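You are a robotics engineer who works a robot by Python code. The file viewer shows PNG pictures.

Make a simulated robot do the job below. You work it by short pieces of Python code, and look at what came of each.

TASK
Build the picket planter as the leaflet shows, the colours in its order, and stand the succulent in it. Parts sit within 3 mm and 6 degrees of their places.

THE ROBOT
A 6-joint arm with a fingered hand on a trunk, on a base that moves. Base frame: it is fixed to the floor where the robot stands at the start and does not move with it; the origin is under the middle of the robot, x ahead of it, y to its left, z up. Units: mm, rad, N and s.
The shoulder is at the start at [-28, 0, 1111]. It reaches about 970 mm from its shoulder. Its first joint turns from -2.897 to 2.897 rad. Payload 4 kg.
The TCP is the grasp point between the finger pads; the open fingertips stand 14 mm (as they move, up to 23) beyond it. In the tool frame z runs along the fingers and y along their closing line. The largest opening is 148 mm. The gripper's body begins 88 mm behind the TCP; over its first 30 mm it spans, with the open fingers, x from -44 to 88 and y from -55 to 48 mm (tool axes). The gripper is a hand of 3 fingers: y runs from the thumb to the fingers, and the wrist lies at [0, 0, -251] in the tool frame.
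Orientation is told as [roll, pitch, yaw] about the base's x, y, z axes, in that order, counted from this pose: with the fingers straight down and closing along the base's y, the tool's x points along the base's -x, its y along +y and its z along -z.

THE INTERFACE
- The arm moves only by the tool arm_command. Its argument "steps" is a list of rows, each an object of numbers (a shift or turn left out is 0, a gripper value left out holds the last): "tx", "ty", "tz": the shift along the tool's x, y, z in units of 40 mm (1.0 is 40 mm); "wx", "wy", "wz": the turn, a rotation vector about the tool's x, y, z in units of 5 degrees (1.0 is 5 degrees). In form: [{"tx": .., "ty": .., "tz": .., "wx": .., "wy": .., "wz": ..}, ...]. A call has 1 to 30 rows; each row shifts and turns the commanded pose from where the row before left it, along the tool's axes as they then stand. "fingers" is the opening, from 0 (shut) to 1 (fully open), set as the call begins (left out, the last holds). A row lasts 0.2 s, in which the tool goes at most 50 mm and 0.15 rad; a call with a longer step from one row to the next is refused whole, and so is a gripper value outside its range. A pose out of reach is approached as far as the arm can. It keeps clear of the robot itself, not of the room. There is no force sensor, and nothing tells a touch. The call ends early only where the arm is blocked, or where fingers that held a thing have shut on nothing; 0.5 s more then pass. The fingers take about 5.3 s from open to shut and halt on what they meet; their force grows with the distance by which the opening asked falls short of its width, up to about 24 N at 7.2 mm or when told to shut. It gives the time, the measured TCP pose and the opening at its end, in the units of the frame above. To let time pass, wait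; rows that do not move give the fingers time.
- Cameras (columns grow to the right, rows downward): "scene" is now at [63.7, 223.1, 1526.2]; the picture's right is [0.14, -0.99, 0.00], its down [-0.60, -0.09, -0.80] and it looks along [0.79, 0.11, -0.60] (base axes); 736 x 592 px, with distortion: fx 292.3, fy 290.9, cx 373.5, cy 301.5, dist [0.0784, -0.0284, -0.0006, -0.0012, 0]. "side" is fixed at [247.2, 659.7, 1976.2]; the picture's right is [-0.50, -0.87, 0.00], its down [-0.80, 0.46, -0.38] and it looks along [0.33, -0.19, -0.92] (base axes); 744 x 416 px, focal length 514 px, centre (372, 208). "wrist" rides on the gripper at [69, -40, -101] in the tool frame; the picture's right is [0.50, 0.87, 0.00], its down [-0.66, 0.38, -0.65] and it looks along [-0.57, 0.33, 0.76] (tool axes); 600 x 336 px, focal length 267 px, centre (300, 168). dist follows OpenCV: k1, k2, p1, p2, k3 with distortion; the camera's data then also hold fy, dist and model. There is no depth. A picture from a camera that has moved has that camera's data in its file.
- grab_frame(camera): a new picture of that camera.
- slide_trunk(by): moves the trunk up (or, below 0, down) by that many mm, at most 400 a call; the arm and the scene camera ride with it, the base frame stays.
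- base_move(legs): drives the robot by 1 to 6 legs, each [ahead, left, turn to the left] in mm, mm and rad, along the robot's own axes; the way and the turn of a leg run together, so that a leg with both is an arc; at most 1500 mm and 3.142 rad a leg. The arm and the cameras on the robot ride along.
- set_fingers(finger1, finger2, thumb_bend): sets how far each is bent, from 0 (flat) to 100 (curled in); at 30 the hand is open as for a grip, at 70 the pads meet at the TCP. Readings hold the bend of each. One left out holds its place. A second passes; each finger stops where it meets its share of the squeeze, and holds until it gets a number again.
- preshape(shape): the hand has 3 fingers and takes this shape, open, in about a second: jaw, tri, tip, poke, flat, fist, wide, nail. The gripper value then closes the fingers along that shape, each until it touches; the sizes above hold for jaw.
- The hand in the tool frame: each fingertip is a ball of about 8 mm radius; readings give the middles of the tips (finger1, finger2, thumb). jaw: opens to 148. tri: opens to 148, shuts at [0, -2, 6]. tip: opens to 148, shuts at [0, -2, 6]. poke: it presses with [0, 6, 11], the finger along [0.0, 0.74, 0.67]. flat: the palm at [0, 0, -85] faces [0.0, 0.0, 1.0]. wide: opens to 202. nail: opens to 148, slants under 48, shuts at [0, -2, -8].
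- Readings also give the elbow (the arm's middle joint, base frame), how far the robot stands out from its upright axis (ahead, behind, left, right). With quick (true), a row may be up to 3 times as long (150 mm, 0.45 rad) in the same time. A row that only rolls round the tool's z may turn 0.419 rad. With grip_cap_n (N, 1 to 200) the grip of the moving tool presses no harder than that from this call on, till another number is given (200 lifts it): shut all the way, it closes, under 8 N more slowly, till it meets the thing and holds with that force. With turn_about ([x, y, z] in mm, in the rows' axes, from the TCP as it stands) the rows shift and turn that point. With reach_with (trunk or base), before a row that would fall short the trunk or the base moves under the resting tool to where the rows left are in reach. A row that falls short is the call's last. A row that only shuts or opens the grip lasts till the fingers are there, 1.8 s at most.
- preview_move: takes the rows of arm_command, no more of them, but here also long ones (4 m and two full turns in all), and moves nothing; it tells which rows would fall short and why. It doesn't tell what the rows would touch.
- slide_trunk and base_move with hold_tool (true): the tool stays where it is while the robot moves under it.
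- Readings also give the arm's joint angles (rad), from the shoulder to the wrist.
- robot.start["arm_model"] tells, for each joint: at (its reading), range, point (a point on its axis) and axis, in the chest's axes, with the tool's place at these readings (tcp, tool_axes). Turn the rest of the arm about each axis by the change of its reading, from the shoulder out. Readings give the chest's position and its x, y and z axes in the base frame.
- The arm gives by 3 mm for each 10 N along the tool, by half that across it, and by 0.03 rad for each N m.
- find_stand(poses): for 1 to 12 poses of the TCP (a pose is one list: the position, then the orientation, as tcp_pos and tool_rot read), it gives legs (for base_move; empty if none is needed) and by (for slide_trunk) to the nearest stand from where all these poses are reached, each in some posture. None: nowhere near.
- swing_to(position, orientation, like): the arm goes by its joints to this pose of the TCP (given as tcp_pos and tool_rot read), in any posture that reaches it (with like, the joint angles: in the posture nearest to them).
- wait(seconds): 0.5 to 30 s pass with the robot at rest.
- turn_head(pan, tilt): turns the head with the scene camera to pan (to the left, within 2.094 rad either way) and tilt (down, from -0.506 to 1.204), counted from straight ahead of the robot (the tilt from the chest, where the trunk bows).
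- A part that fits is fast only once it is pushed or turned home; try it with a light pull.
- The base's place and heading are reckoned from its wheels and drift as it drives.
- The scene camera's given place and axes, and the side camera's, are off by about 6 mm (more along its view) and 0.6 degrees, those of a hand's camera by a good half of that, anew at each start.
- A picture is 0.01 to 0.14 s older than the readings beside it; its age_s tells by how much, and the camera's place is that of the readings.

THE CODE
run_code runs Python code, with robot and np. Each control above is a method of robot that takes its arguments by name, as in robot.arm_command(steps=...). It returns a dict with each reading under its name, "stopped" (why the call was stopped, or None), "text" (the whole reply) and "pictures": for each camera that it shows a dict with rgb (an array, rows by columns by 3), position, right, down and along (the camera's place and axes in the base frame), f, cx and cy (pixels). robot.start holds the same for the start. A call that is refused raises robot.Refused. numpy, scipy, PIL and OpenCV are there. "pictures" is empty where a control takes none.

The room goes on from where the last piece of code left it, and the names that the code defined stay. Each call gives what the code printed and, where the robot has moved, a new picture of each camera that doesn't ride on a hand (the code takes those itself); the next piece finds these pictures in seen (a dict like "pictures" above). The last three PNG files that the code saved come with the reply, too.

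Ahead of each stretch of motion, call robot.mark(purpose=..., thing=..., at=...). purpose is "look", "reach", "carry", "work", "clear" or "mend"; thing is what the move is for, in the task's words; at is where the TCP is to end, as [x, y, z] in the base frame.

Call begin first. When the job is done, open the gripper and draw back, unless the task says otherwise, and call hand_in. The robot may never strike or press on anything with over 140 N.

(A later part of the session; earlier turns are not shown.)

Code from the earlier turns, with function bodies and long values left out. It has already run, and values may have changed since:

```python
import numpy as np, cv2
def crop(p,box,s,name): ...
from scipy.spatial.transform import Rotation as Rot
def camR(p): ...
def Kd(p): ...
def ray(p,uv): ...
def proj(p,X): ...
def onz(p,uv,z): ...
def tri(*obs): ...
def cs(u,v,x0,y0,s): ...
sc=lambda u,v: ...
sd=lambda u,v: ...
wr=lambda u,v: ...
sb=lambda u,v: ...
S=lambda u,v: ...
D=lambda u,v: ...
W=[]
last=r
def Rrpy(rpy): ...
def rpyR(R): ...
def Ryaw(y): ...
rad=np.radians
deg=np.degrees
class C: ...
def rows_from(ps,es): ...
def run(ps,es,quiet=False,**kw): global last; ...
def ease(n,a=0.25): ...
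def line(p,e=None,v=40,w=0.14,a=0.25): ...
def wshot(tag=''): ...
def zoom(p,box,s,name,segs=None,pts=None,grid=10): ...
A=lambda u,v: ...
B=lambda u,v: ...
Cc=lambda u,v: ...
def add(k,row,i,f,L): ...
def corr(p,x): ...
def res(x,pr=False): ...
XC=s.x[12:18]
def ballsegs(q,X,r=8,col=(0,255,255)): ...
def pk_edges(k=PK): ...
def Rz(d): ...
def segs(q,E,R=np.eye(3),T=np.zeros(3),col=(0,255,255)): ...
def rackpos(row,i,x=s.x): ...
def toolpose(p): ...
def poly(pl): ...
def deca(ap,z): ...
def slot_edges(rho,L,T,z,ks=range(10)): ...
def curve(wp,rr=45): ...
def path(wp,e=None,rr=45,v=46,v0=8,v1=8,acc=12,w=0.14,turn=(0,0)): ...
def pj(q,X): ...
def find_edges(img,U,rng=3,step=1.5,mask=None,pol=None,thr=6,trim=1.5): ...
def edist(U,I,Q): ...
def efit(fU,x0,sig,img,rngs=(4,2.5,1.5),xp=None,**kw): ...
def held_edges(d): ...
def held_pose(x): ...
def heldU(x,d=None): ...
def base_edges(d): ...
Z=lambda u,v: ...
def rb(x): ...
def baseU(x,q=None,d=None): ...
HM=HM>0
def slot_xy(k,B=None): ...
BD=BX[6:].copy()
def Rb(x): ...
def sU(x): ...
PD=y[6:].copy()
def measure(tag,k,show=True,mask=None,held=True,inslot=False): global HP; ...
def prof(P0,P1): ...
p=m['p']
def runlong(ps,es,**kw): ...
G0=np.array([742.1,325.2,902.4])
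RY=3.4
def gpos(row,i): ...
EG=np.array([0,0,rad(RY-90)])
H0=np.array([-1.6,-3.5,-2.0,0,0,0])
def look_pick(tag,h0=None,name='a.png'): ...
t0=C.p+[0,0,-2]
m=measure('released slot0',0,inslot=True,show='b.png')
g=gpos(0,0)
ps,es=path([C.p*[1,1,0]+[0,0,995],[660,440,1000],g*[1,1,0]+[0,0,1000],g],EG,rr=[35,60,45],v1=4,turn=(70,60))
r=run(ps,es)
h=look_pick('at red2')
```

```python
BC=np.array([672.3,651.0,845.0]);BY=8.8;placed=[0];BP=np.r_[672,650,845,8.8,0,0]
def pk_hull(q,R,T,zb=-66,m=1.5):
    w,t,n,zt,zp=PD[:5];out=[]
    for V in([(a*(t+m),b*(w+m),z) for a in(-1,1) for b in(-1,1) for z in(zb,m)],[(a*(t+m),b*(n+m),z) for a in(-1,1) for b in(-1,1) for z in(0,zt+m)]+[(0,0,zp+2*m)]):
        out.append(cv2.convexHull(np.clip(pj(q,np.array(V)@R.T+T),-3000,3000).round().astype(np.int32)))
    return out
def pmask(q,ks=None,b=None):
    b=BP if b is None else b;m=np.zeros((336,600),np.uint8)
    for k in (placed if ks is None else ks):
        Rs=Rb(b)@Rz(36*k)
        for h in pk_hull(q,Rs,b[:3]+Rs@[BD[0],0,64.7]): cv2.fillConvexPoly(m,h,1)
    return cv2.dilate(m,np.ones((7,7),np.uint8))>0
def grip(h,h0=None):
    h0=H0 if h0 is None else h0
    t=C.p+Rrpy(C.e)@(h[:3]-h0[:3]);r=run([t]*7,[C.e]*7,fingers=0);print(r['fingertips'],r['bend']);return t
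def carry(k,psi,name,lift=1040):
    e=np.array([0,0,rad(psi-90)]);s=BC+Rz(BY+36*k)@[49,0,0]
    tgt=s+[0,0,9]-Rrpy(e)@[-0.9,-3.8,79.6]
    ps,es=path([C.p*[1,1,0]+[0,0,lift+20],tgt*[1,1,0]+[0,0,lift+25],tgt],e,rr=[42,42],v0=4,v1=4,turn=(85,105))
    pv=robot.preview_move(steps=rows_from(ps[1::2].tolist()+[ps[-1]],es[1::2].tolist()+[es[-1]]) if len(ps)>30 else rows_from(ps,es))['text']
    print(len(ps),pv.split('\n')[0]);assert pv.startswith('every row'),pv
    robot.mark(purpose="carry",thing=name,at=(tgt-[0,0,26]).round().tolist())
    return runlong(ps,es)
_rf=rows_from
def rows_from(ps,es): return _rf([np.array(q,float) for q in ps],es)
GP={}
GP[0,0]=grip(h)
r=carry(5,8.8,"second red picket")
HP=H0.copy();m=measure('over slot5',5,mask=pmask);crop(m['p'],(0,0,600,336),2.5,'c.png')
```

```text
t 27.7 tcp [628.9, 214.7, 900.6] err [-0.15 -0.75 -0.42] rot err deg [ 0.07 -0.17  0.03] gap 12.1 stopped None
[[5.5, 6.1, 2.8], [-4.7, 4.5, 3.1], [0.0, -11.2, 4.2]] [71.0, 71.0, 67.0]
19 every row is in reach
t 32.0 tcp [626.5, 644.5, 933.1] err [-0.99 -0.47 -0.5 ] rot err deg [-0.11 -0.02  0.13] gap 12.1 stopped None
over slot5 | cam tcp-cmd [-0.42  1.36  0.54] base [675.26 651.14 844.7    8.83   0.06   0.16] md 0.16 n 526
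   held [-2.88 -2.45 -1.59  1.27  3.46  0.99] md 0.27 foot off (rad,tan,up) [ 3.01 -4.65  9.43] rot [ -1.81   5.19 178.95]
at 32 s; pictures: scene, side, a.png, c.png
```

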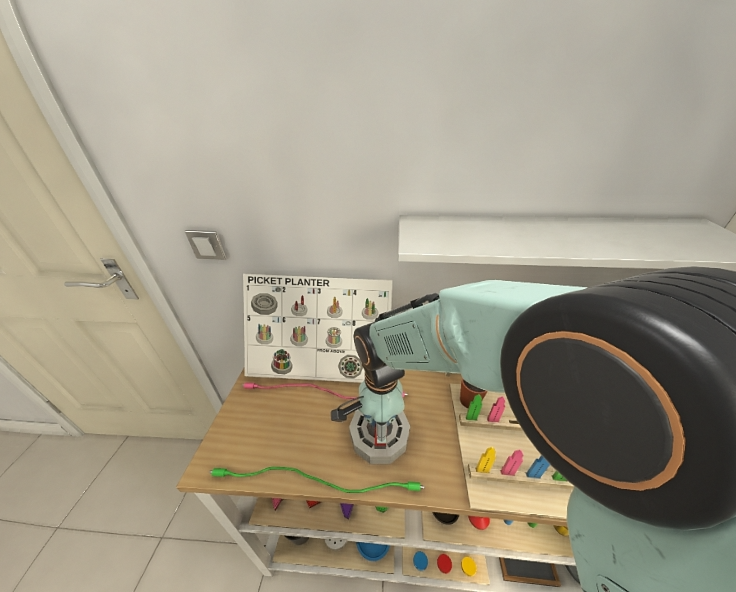

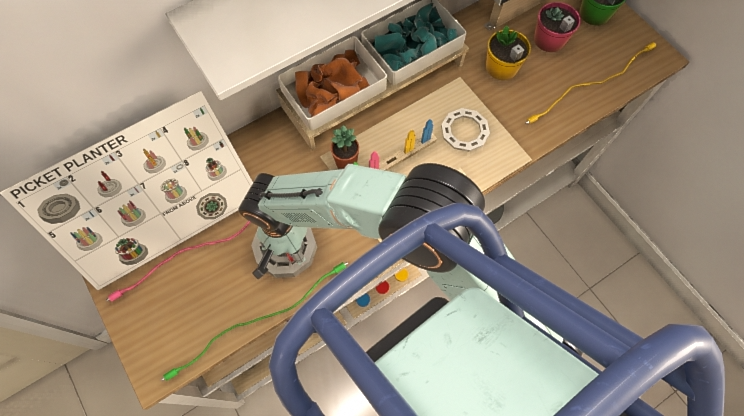

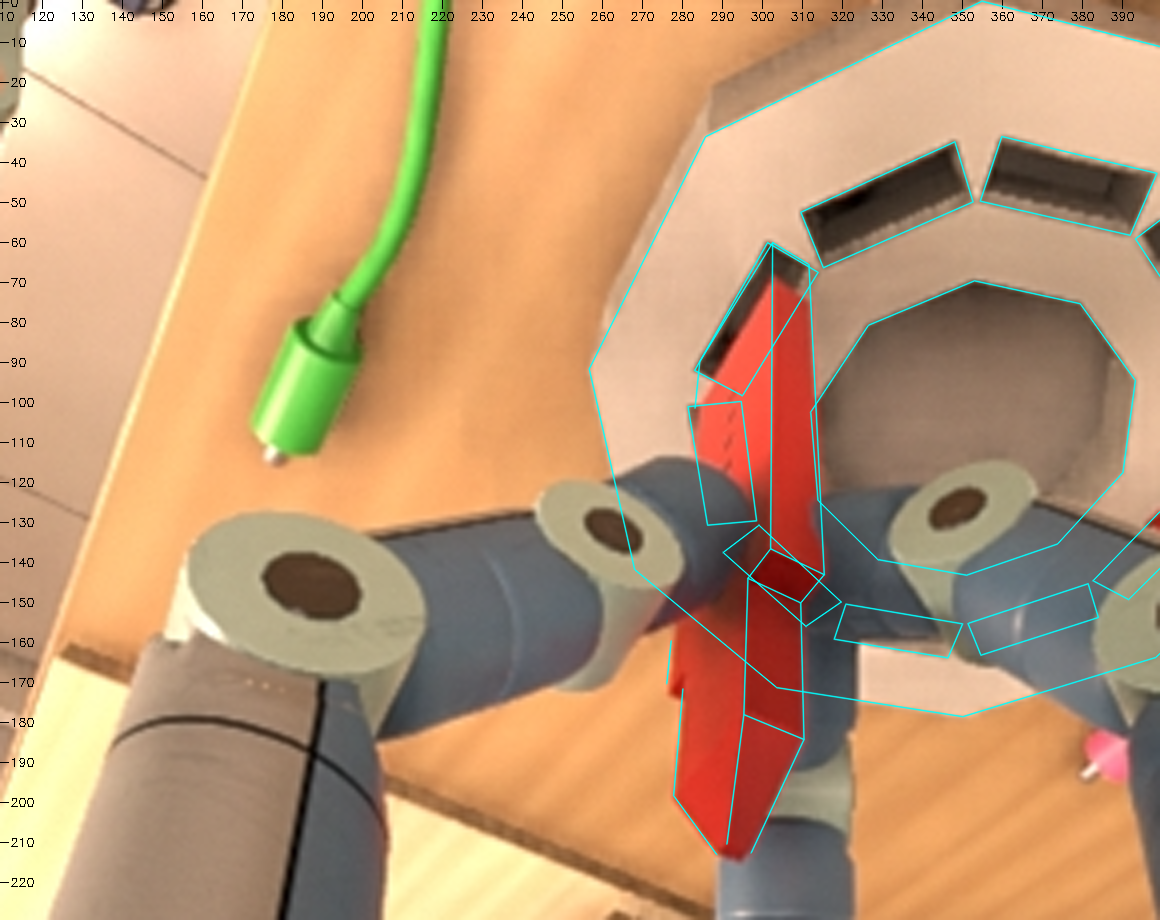

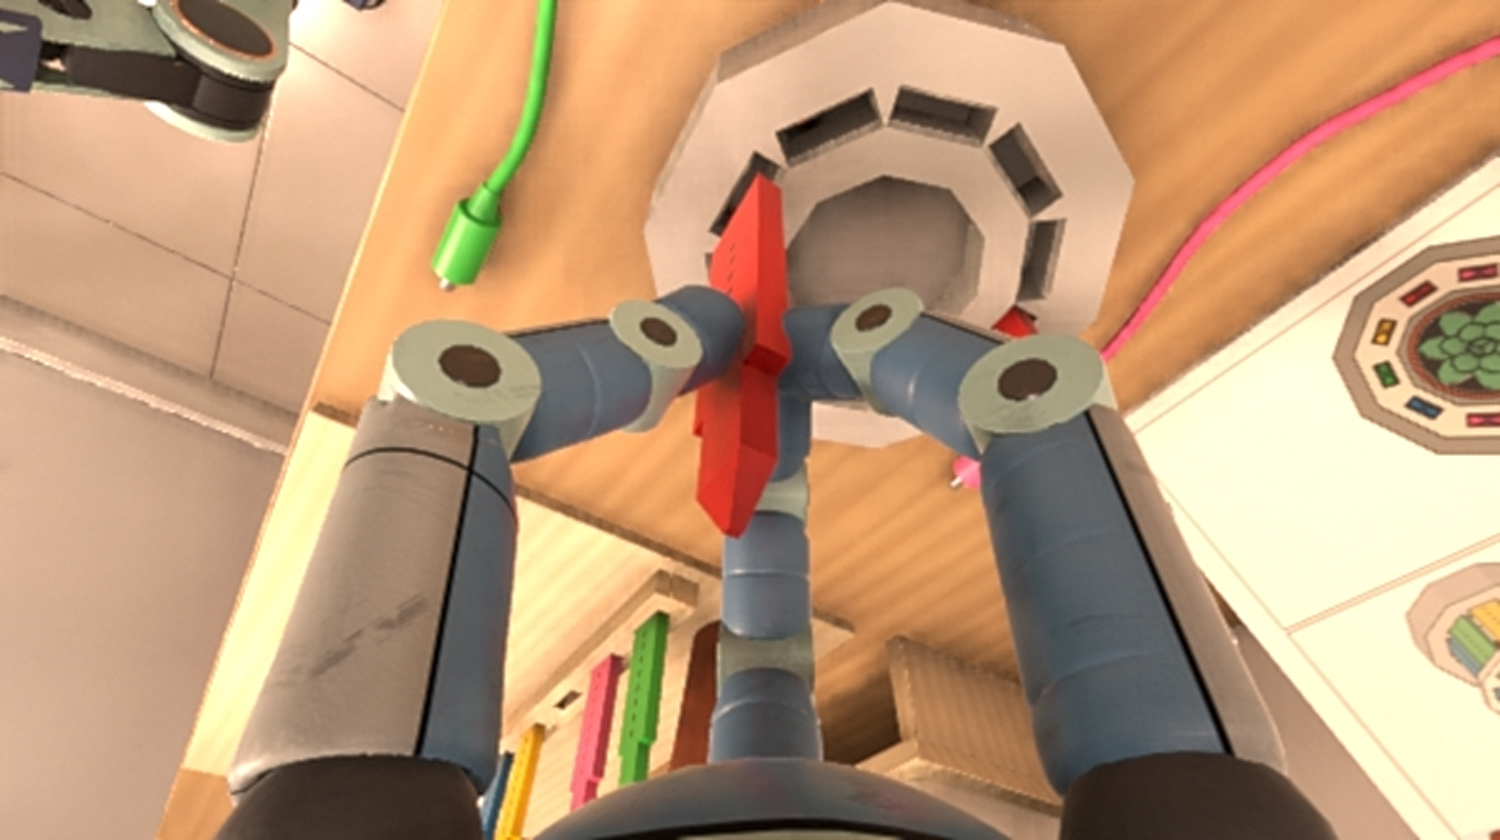

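```python
def chroma(im):
    im=im.astype(float);return im-im.mean(-1,keepdims=True)
def fit_held(p,h0,inslot=False):
    keep=[i for i in range(17) if not(inslot and i in(2,3,4))];d=PD.copy()
    if inslot: d[5]=-55
    sil=[i for i in keep if i in(1,2,3,4,5,7,11,12,13,15)];sig=[1,1,3,3,3,5];best=None
    for dz,rx in((0,0),(-2.5,0),(0,-2),(0,2)):
        h,*_=efit(lambda x:heldU(x,d)[sil],h0+[0,0,dz,rx,0,0],sig,chroma(p['rgb']),rngs=(6,4,2.5),xp=h0,thr=12)
        h,sg,md,Q=efit(lambda x:heldU(x,d)[keep],h,sig,p['rgb'],rngs=(2,1.5),xp=h0)
        sc_=len(Q)/(md+0.3)
        if best is None or sc_>best[0]: best=(sc_,h,md,len(Q))
    return best[1:]
def measure(tag,k,show='a.png',inslot=False,flip=False,held=True):
    global HP,BP
    p=wshot(tag);R,T=toolpose(p);q=corr(p,XC);mk=HM|pmask(q);best=None
    for dx,dy in((0,0),(3,0),(-3,0),(0,3),(0,-3)):
        b,sg,md,Q2=efit(lambda x:baseU(x,q,BD),BP+[dx,dy,0,0,0,0],[5,5,5,3,.3,.3],p['rgb'],rngs=(5,3,2,1.5),mask=mk,xp=np.r_[BP[:4],0,0])
        sc_=len(Q2)/(md+0.3)
        if best is None or sc_>best[0]: best=(sc_,b,md,len(Q2))
    b=best[1];p['base']=b;p['bdim']=BD.copy();p['xc']=XC.copy();U=baseU(b,q,BD);out=dict(b=b,R=R,T=T,p=p,bmd=best[2])
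    print(tag,'| cam tcp-cmd',T-C.p,'base',b,'md %.2f n %d'%best[2:])
    if held:
        h,md,n=fit_held(p,HP,inslot)
        Rh,Th=held_pose(h);Rs=Rb(b)@Rz(36*k);bot=R@(Rh@[0,0,PD[5]]+Th)+T
        off=Rs.T@(bot-b[:3])-[BD[0],0,0];ro=deg(Rot.from_matrix(Rs.T@R@Rh@Rz(180*flip)).as_rotvec())
        print('   held',h,'md %.2f n %d'%(md,n),'foot off (rad,tan,up)',off,'rot',ro)
        p['held']=h;out.update(h=h,off=off,ro=ro,Rs=Rs,md=md,n=n);U=np.r_[U,heldU(h,PD)]
    if show: zoom(p,(110,0,460,240),3.5,show,[tuple(u) for u in U])
    return out
W.pop();m=measure('over slot5',5,flip=True)
```

```text
over slot5 | cam tcp-cmd [-0.42  1.36  0.54] base [675.25 651.13 844.72   8.83   0.06   0.16] md 0.16 n 528
   held [-2.19 -2.64 -3.66 -0.98 -0.12 -0.03] md 0.12 n 247 foot off (rad,tan,up) [ 0.01 -0.23 11.34] rot [0.26 1.1  0.05]
at 32 s; pictures: a.png
```

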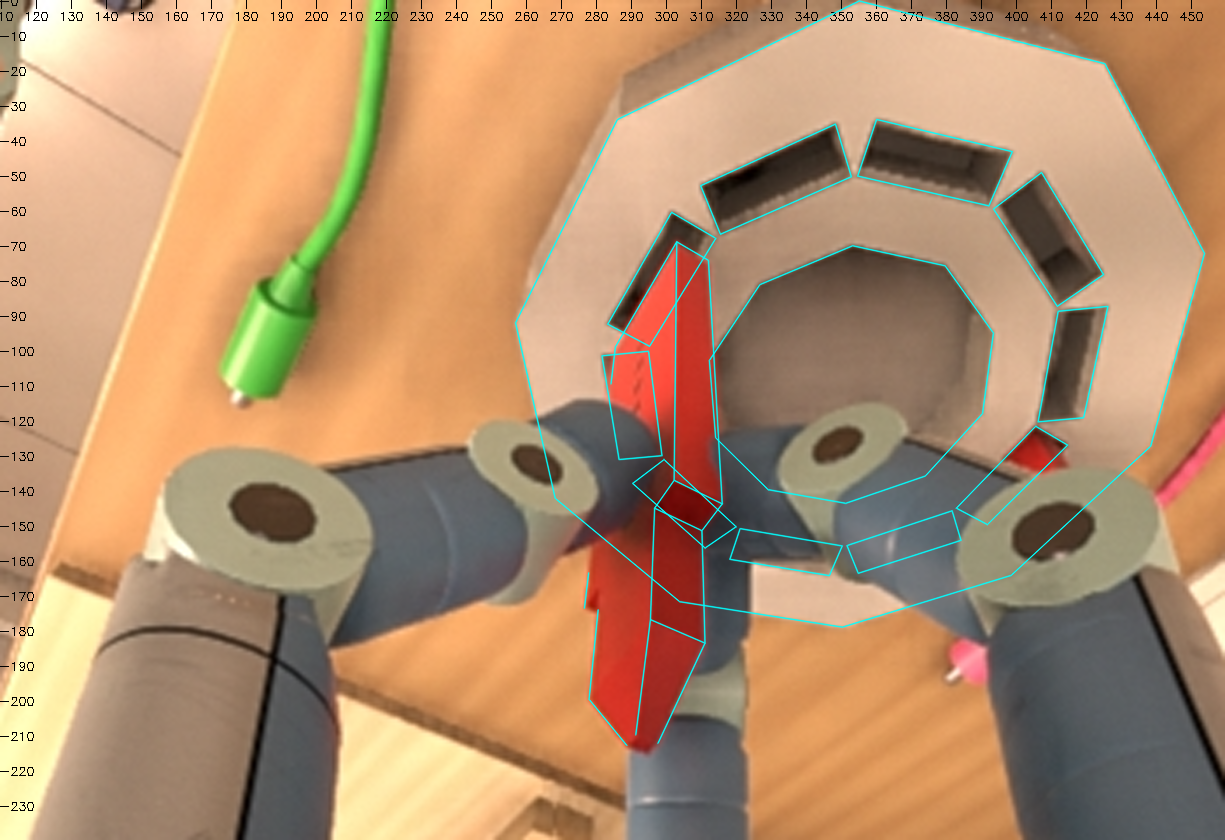

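```python
def insert(m,press=2.5):
    Rc=Rrpy(C.e);A=Rc@m['R'].T@m['Rs']      # slot axes in the command frame
    Rh,Th=held_pose(m['h']);ft=Rh@[0,0,PD[5]]+Th
    dR=Rot.from_rotvec(A@rad(-m['ro']*[.7,1,1])).as_matrix();R2=dR@Rc
    e=rpyR(R2);e[2]+=np.round((C.e[2]-e[2])/(2*np.pi))*2*np.pi
    t0=C.p+Rc@ft-R2@ft-A@(m['off']*[1,1,0]);up=m['off'][2]*0.975;D=up+16.3+press
    big=np.linalg.norm(m['off'][:2])>1.5
    ds=([up*0.1] if big else [])+[up*0.3,up*0.7,up+2,up+7,up+12,D-2.5,D]
    return run([t0-[0,0,d] for d in ds],[e]*len(ds))
r=insert(m);HP=m['h'].copy();BP=m['b'].copy()
m=measure('in slot5',5,flip=True,inslot=True)
```

```text
t 33.9 tcp [629.6, 644.4, 906.4] err [ 0.55 -0.33  2.69] rot err deg [-0.2  -0.27  0.18] gap 12.5 stopped None
in slot5 | cam tcp-cmd [-0.12  0.87  2.89] base [675.15 650.65 845.19   8.9    0.08   0.12] md 0.16 n 554
   held [-2.09 -2.41 -4.06 -0.38  0.11 -0.1 ] md 0.13 n 197 foot off (rad,tan,up) [ -0.16  -0.3  -16.21] rot [-0.09 -0.4   0.11]
at 34 s; pictures: scene, side, a.png
```

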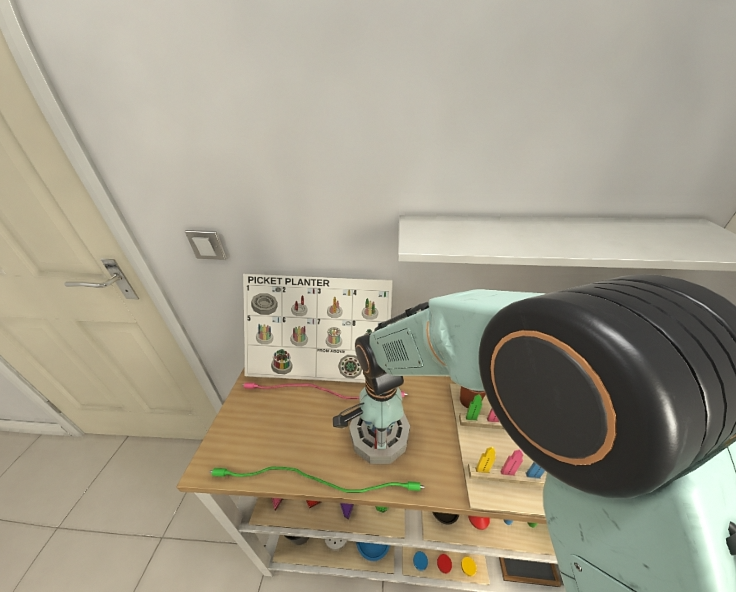

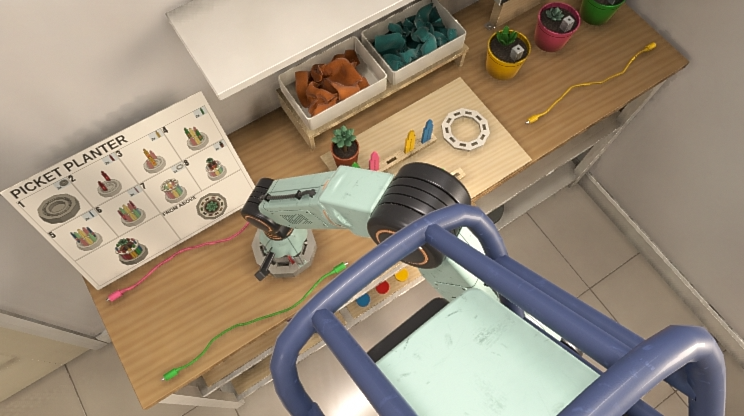

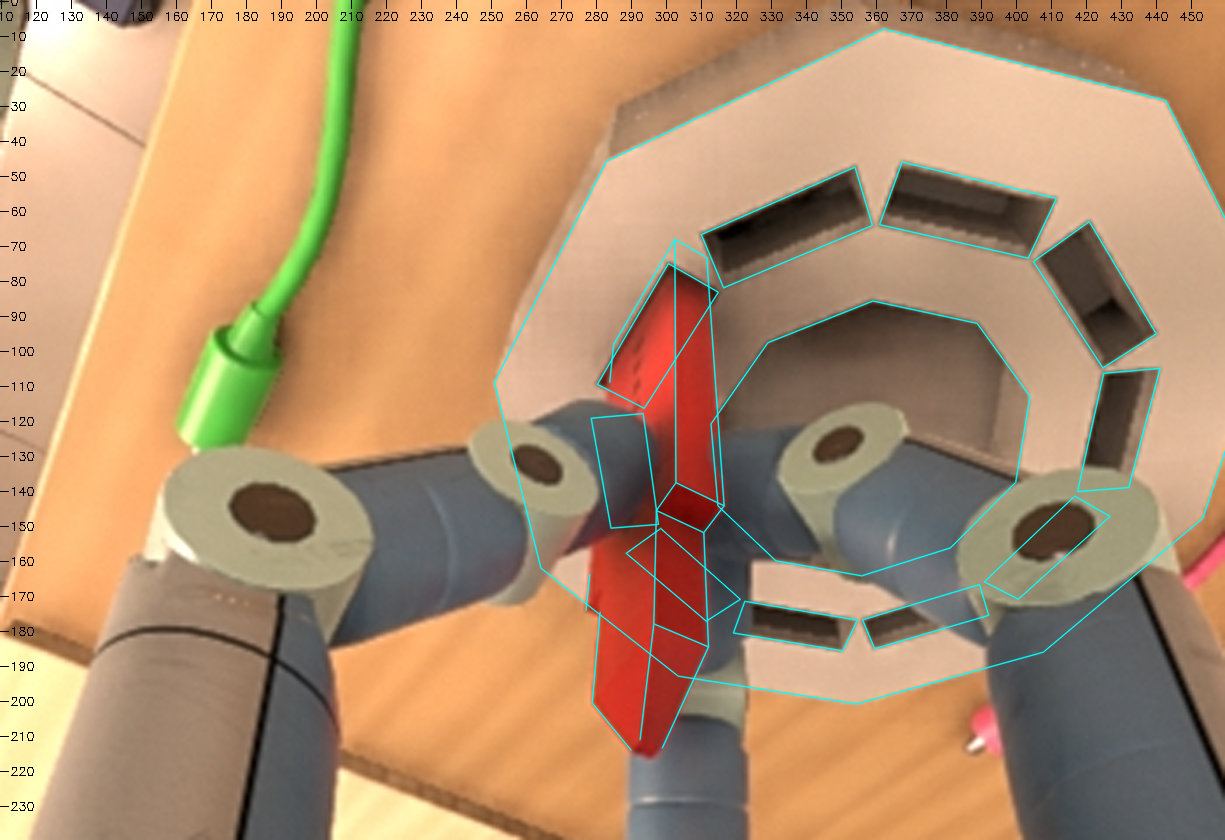

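```python
def release(k,name):
    robot.mark(purpose="clear",thing=name,at=[round(C.p[0]),round(C.p[1]),990])
    t=C.p+[0,0,2];run([t]*4,[C.e]*4,fingers=0.2,quiet=True);placed.append(k)
def reach(g,name,e=None,via=()):
    e=EG if e is None else e
    ps,es=path([C.p*[1,1,0]+[0,0,1005],*via,g*[1,1,0]+[0,0,1005],g],e,rr=40,v1=4,turn=(62,60))
    pv=robot.preview_move(steps=rows_from(ps[1::2].tolist()+[ps[-1]],es[1::2].tolist()+[es[-1]]) if len(ps)>30 else rows_from(ps,es))['text']
    print(len(ps),pv.split('\n')[0]);assert pv.startswith('every row'),pv
    robot.mark(purpose="reach",thing=name,at=g.round().tolist())
    return runlong(ps,es)
def okpick(h,h0=None):
    h0=H0 if h0 is None else h0
    assert np.abs(h[:3]-h0[:3]).max()<3.5 and np.abs(h[3:]-h0[3:]).max()<2.5,h
H0=np.array([-1.6,-3.2,-1.5,0,0,0])
release(5,"second red picket")
reach(gpos(0,4)+[0,0.7,-0.7],"yellow picket")
h=look_pick('at yellow1',name='b.png');okpick(h)
GP[0,4]=grip(h)
carry(1,BY+36,"yellow picket")
HP=np.array([-1.8,-3,-3,0,0,0]);BP=np.r_[672.5,650,845,8.8,0,0];m=measure('over slot1',1);crop(m['p'],(0,0,600,336),2,'c.png')
```

```text
12 every row is in reach
t 38.0 tcp [615.3, 423.1, 901.7] err [-1.15  0.68  0.  ] rot err deg [-0.12  0.11  0.37] gap 30.3 stopped None
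at yellow1 picket in tool [-1.62 -3.46 -1.38  0.   -0.01  0.1 ] md 0.13 n 194
t 40.5 tcp [616.3, 422.5, 901.6] err [0.1  0.12 0.02] rot err deg [-0.01  0.23  0.37] gap 8.1 stopped None
[[4.6, 6.1, 2.5], [-6.0, 5.5, 4.3], [0.1, -10.9, 5.2]] [71.0, 71.0, 67.0]
15 every row is in reach
t 44.0 tcp [708.9, 689.1, 933.8] err [-0.23  0.26  0.2 ] rot err deg [ 0.04 -0.12 -0.01] gap 8.0 stopped None
over slot1 | cam tcp-cmd [-0.61  0.21 -0.69] base [672.9  650.37 843.61   8.73   0.02   0.01] md 0.12 n 613
   held [-0.91 -2.56 -3.45 -1.18 -0.85  0.87] md 0.15 n 236 foot off (rad,tan,up) [ 2.13  0.45 11.14] rot [-0.74 -1.27 -0.86]
at 44 s; pictures: scene, side, b.png, a.png, c.png
```

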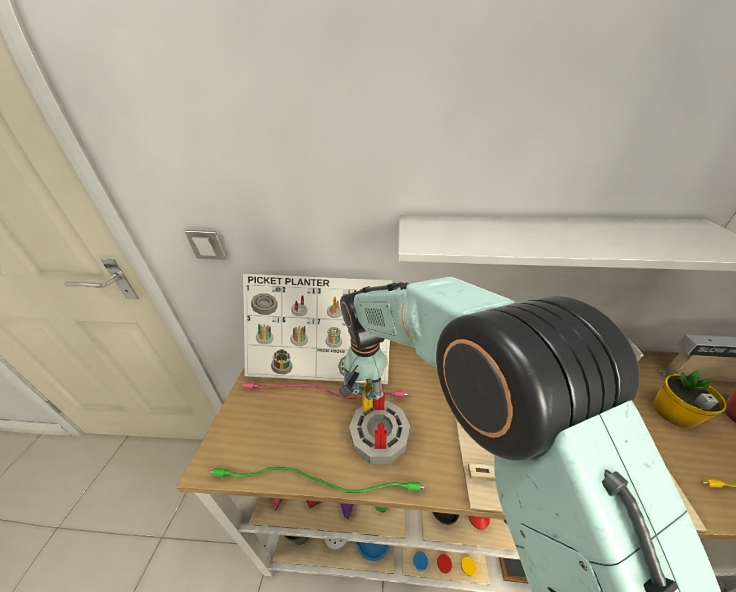

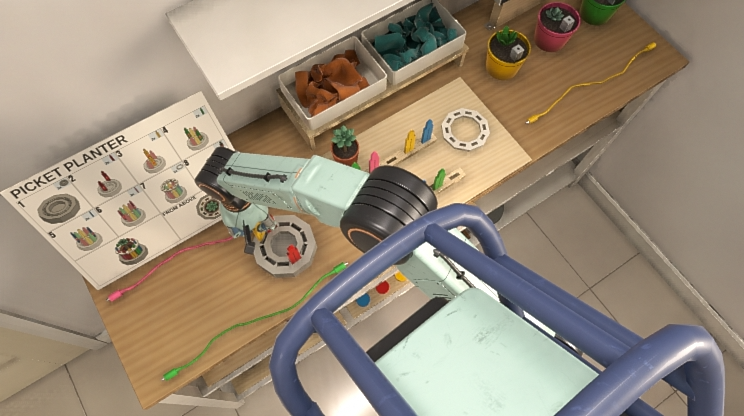

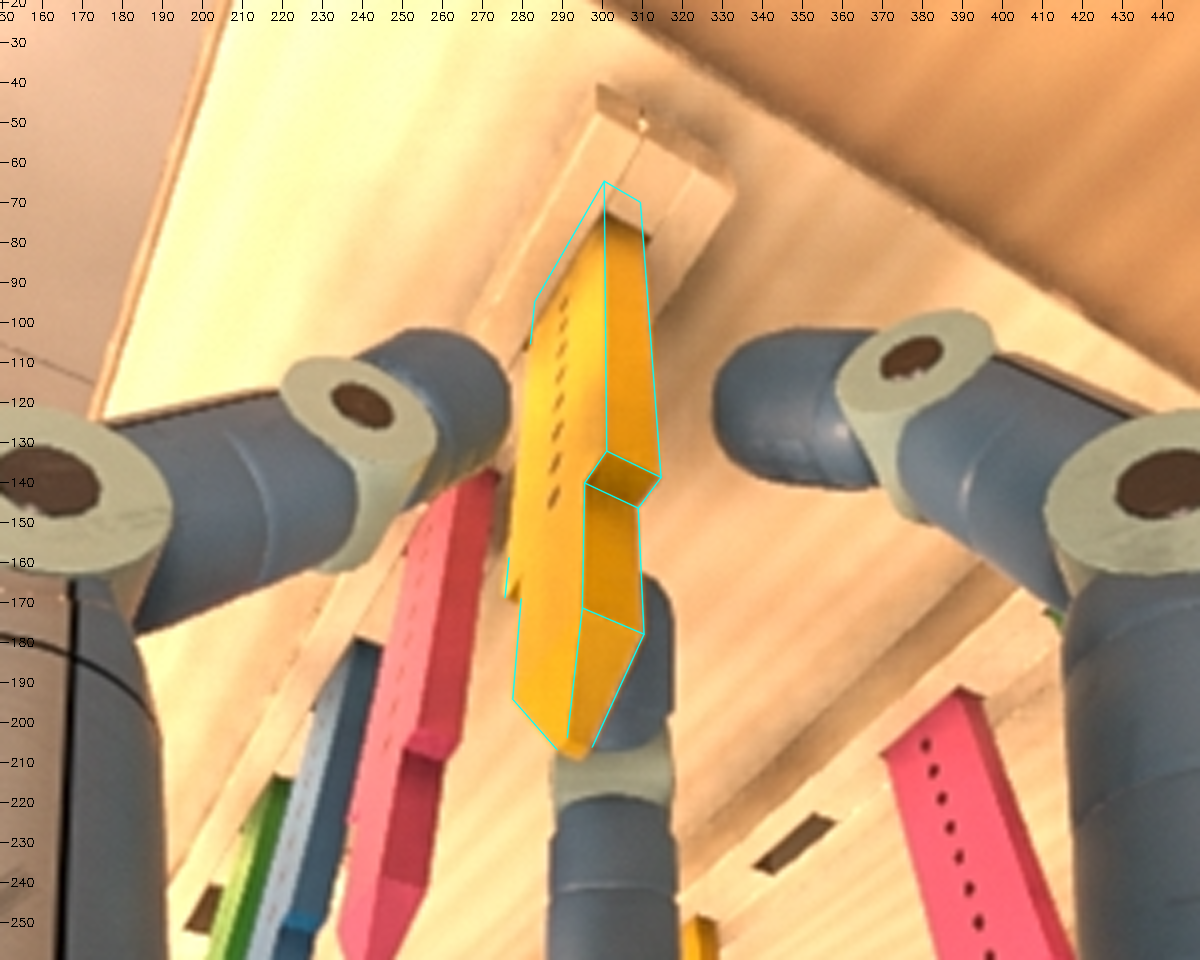

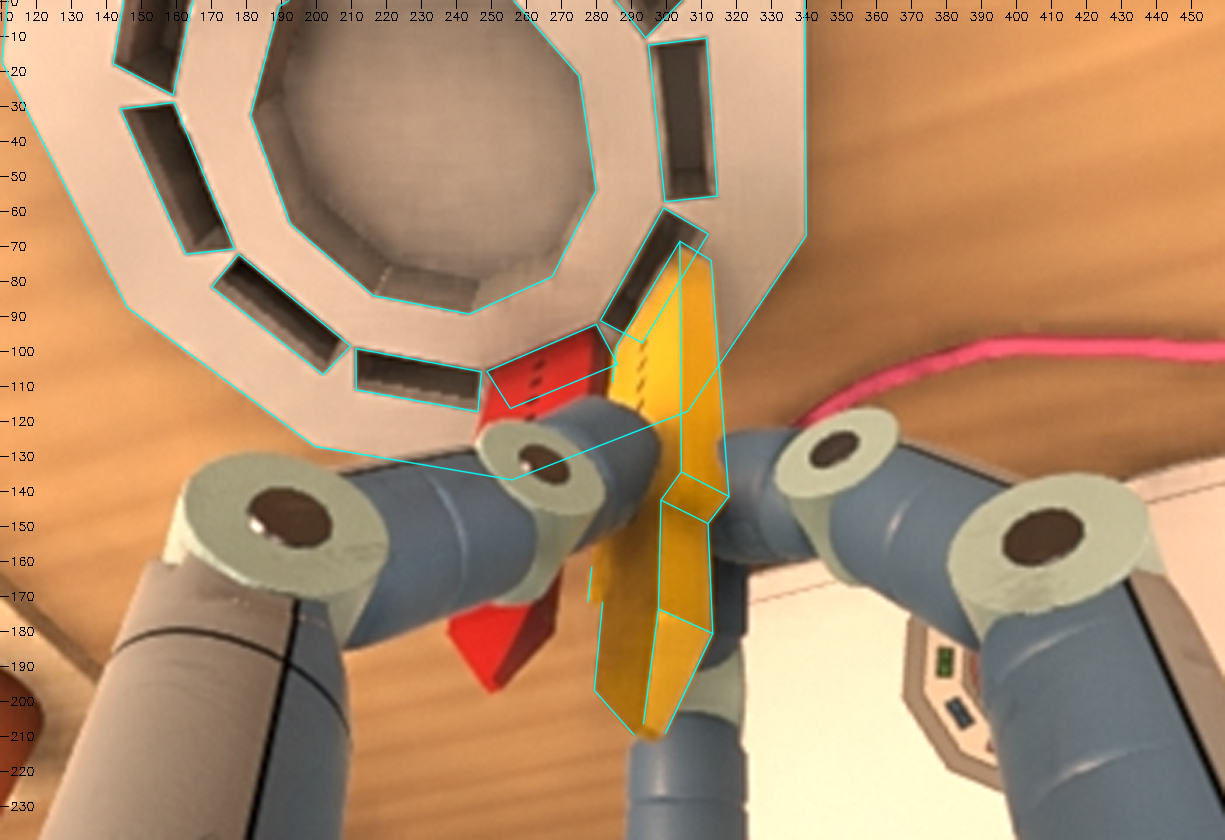

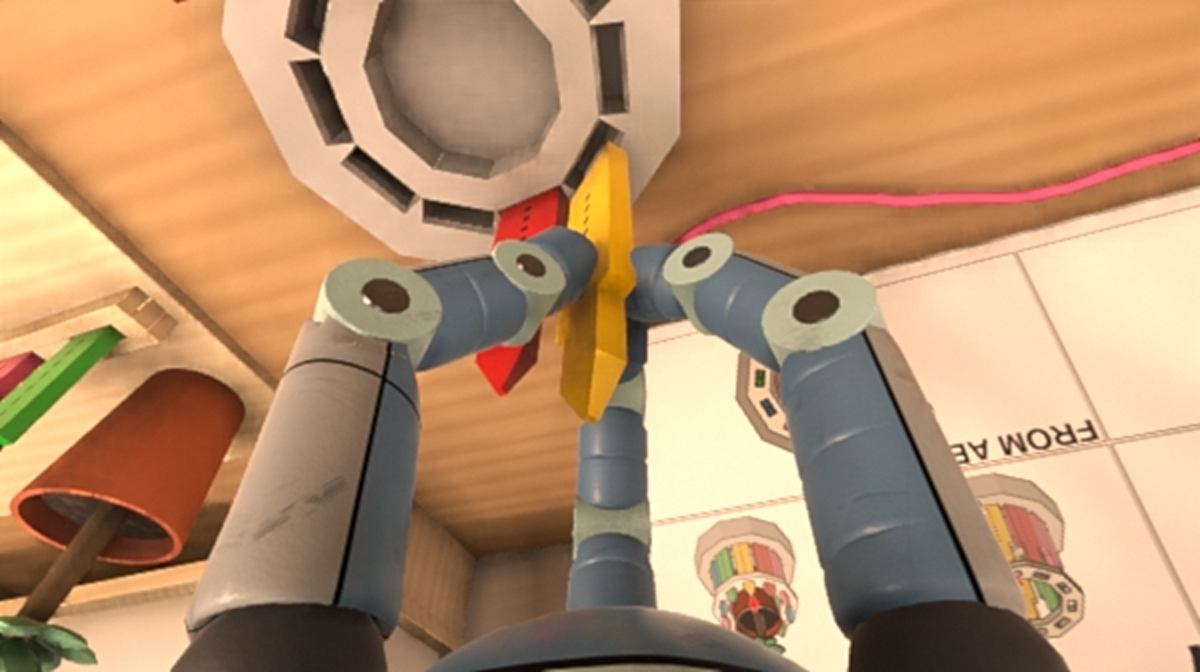

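```python
def seat(m,k,name,show='c.png'):
    global HP,BP
    assert m['md']<0.22 and m['bmd']<0.3 and np.abs(m['off'][:2]).max()<5 and np.abs(m['ro']).max()<4
    insert(m);HP=m['h'].copy();BP=m['b'].copy()
    m2=measure('in slot%d'%k,k,inslot=True,show=show)
    assert -18.5<m2['off'][2]<-15,m2['off']
    release(k,name)
def carry(k,psi,name,lift=1040,via=()):
    e=np.array([0,0,rad(psi-90)]);s=BC+Rz(BY+36*k)@[48.3,0,0]
    tgt=s+[0,0,9]-Rrpy(e)@[-0.8,-2.8,78.6]
    ps,es=path([C.p*[1,1,0]+[0,0,lift+20],*via,tgt*[1,1,0]+[0,0,lift+25],tgt],e,rr=42,v0=4,v1=4,turn=(85,105))
    pv=robot.preview_move(steps=rows_from(ps[1::2].tolist()+[ps[-1]],es[1::2].tolist()+[es[-1]]) if len(ps)>30 else rows_from(ps,es))['text']
    print(len(ps),pv.split('\n')[0]);assert pv.startswith('every row'),pv
    robot.mark(purpose="carry",thing=name,at=(tgt-[0,0,26]).round().tolist())
    return runlong(ps,es)
def fetch(row,i,k,psi,name):
    global HP,BP
    reach(gpos(row,i)+[0,0.6,-0.7],name)
    h=look_pick('at '+name,name='b.png');okpick(h)
    GP[row,i]=grip(h)
    carry(k,psi,name)
    HP=np.array([-1.5,-2.7,-3.3,-.8,-.5,0]);BP=np.r_[BC+Rz(psi)@[-1,-1,0],8.8,0,0]
    return measure('over slot%d'%k,k)
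seat(m,1,"yellow picket")
m=fetch(1,1,6,BY+216-360,"second yellow picket");print(last['joint angles'])
```

```text
t 46.1 tcp [709.1, 687.6, 907.1] err [-0.52 -0.14  3.18] rot err deg [ 0.16 -0.01 -0.06] gap 8.1 stopped None
in slot1 | cam tcp-cmd [-0.15  1.6   3.17] base [673.75 651.24 845.     8.83  -0.02  -0.01] md 0.16 n 662
   held [-0.48 -2.59 -4.47 -0.8  -1.02  0.51] md 0.12 n 191 foot off (rad,tan,up) [ -0.41   0.69 -15.01] rot [-0.38  0.33  0.32]
16 every row is in reach
t 51.1 tcp [745.2, 273.9, 902.8] err [ 0.02 -0.09  1.1 ] rot err deg [-0.06  0.11  0.26] gap 29.9 stopped None
at second yellow picket picket in tool [-1.53 -2.91 -1.29 -0.05 -0.11  0.06] md 0.12 n 192
t 53.6 tcp [745.0, 273.8, 902.4] err [-0.46 -0.28  0.91] rot err deg [-0.07  0.23  0.26] gap 8.2 stopped None
[[4.8, 6.7, 4.0], [-4.9, 5.4, 3.6], [-0.3, -11.0, 4.9]] [71.0, 71.0, 68.0]
25 every row is in reach
t 59.1 tcp [635.1, 615.2, 932.2] err [-1.5   0.77 -0.4 ] rot err deg [0.28 0.2  0.3 ] gap 8.2 stopped None
over slot6 | cam tcp-cmd [-0.62  1.48 -0.99] base [671.08 653.9  844.28   8.7    0.17  -0.14] md 0.09 n 511
   held [-1.26 -2.52 -2.97 -1.54 -1.79 -0.13] md 0.12 n 220 foot off (rad,tan,up) [ 1.48 -1.86  8.96] rot [-2.02 -1.6   0.5 ]
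[-0.497, 0.438, 0.0, 1.812, -0.093, 0.764, 2.915]
at 59 s; pictures: scene, side, c.png, b.png, a.png
```

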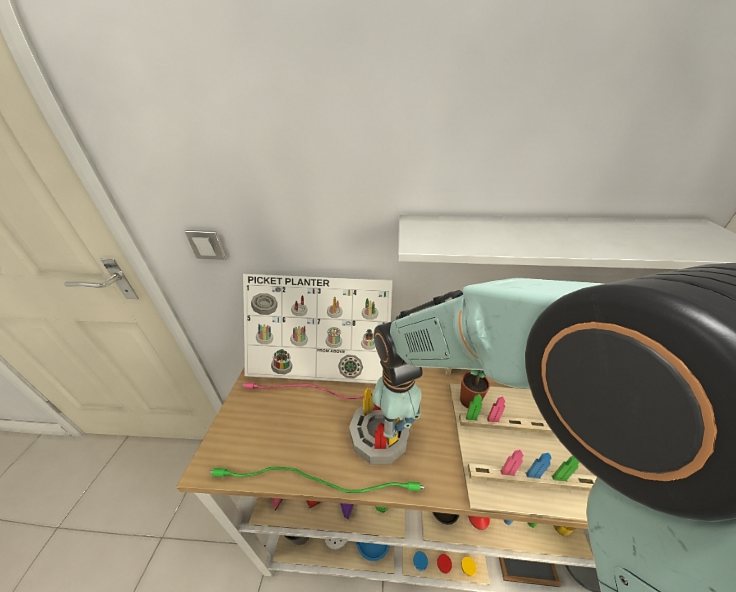

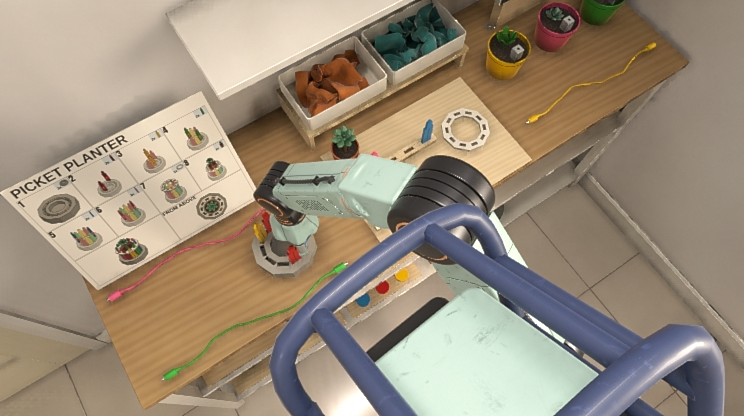

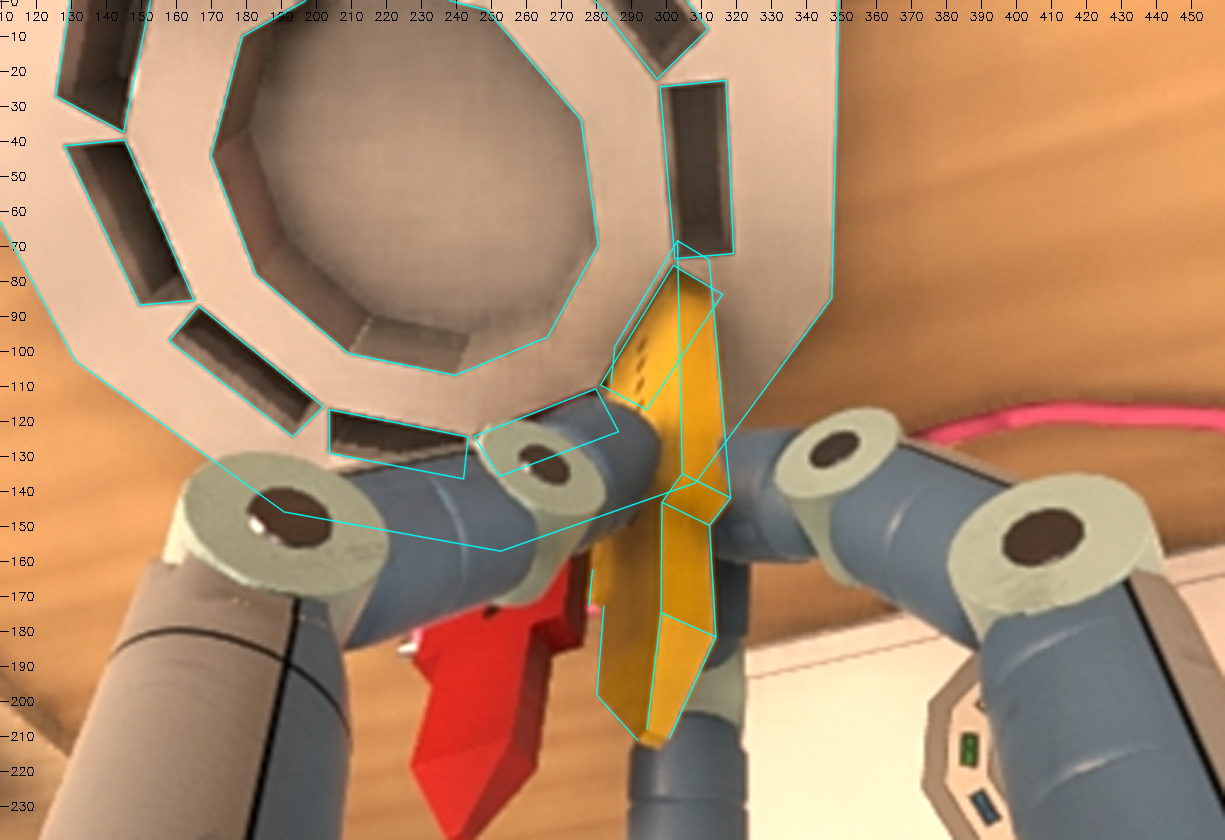

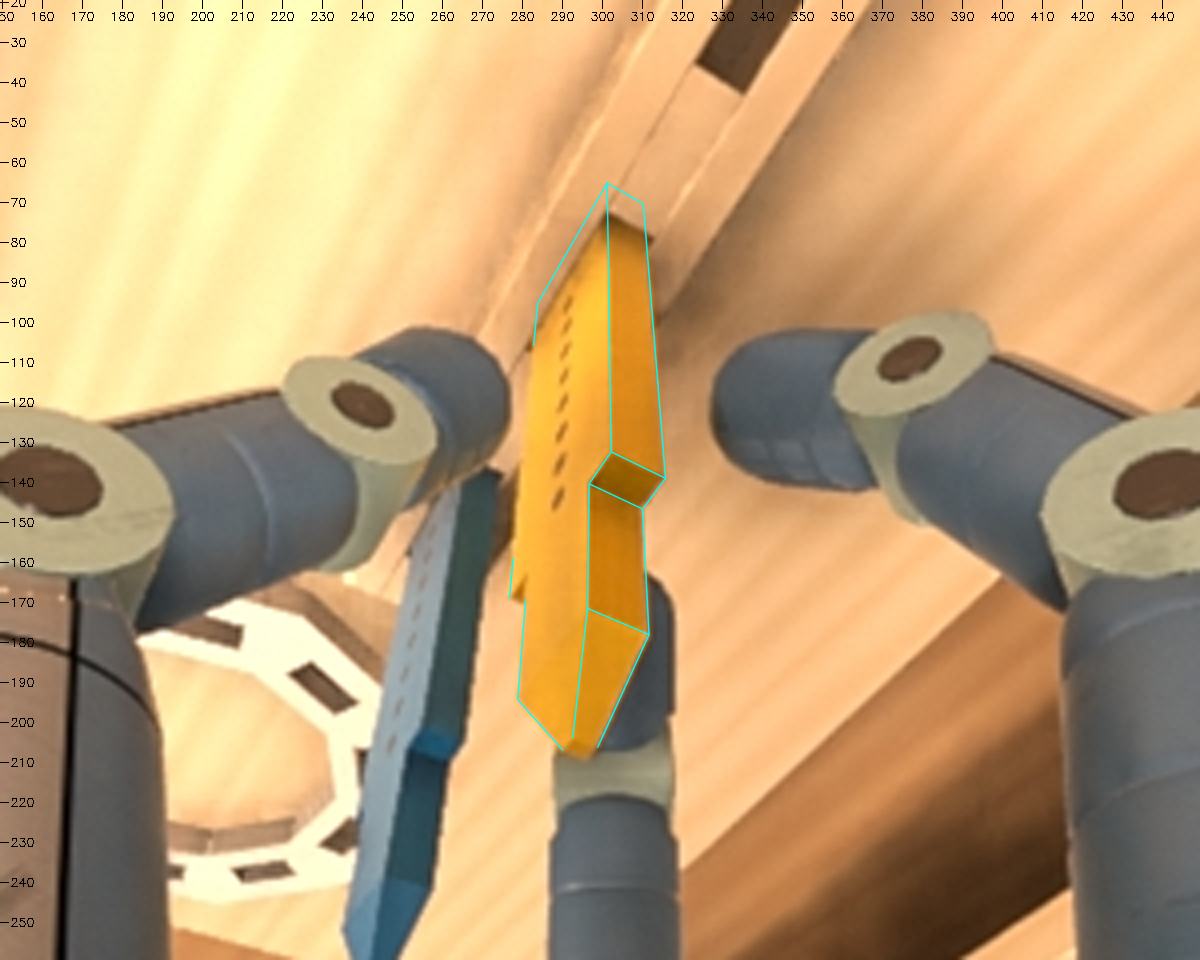

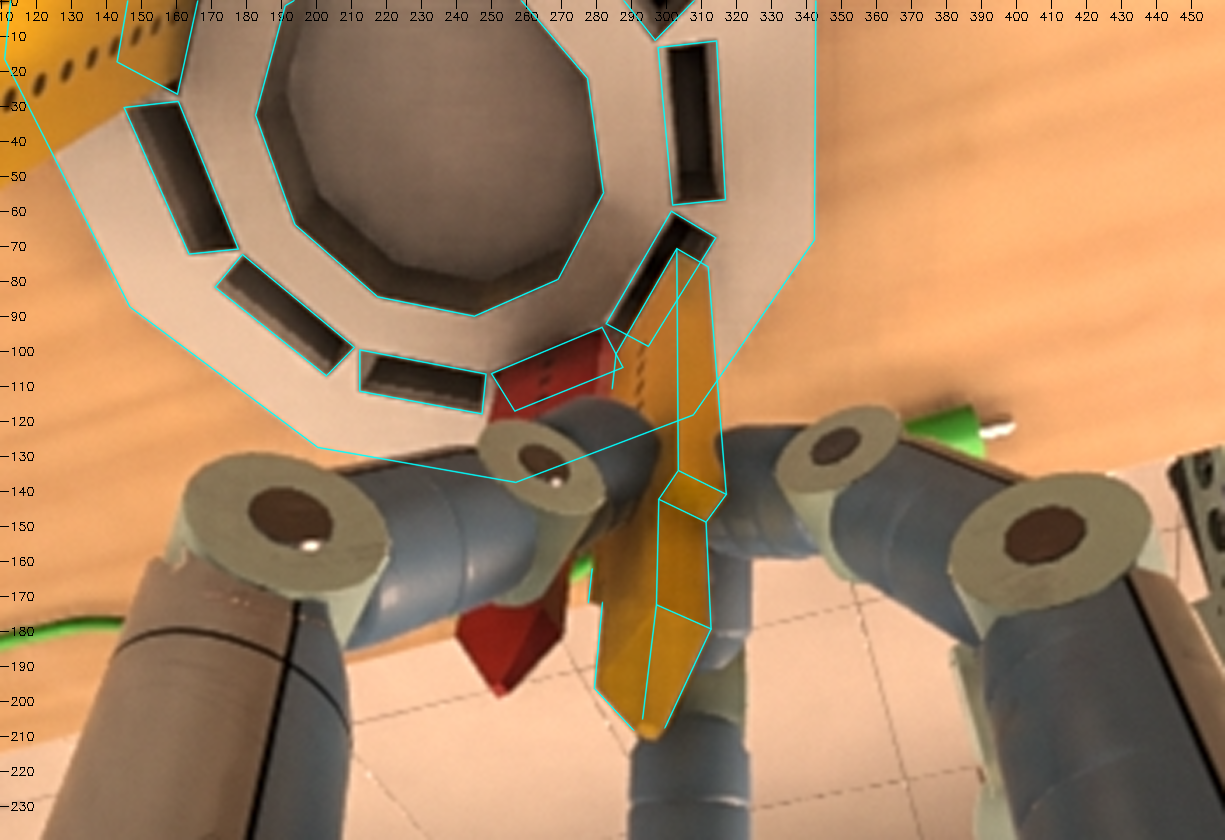

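```python
def seat(m,k,name,show='c.png'):
    global HP,BP
    assert m['md']<0.22 and m['bmd']<0.3 and np.abs(m['off'][:2]).max()<5 and np.abs(m['ro']).max()<4
    insert(m);HP=m['h'].copy();BP=m['b'].copy()
    m2=measure('in slot%d'%k,k,inslot=True,show=show)
    dep=-m2['off'][2]+1.4*(m2['off'][1]-rad(m2['ro'][0])*81.6);print('   depth corrected along the ray',round(dep,1))
    assert -19<m2['off'][2]<-14 and 15<dep<19,m2['off']
    release(k,name)
seat(m,6,"second yellow picket")
BC=np.array([672.6,651.3,845.0])
m=fetch(0,1,7,BY+252-360,"green picket")
```

```text
t 61.2 tcp [635.0, 614.1, 907.7] err [-1.01  0.13  2.6 ] rot err deg [ 0.03 -0.05  0.25] gap 8.1 stopped None
in slot6 | cam tcp-cmd [-1.54  1.5   2.02] base [670.13 654.4  844.78   8.65   0.2   -0.02] md 0.14 n 541
   held [-1.   -2.57 -3.39 -0.72 -1.26 -0.35] md 0.15 n 185 foot off (rad,tan,up) [ -0.81   1.73 -15.68] rot [0.23 0.88 0.26]
   depth corrected along the ray 17.6
24 every row is in reach
t 67.7 tcp [626.1, 267.7, 901.5] err [ 0.41  0.81 -0.2 ] rot err deg [0.1  0.18 0.37] gap 29.2 stopped None
at green picket picket in tool [-2.98 -2.66 -1.3   0.03 -0.11  0.19] md 0.10 n 194
t 69.3 tcp [625.9, 266.0, 901.2] err [-0.41  0.45 -0.3 ] rot err deg [0.1  0.29 0.37] gap 10.2 stopped None
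[[5.2, 5.8, 2.8], [-4.8, 5.4, 2.9], [-0.4, -10.3, 5.5]] [71.0, 71.0, 67.0]
21 every row is in reach
t 74.0 tcp [663.9, 600.8, 933.6] err [-1.32  0.07  1.  ] rot err deg [0.   0.   0.17] gap 9.5 stopped None
over slot7 | cam tcp-cmd [-0.44 -0.13 -0.41] base [670.59 650.84 843.94   8.78   0.2    0.03] md 0.10 n 532
   held [-0.99 -3.61 -3.74 -0.5  -0.88 -0.93] md 0.14 n 227 foot off (rad,tan,up) [-1.87  0.16 10.53] rot [-0.74 -0.81  1.26]
at 74 s; pictures: scene, side, c.png, b.png, a.png
```

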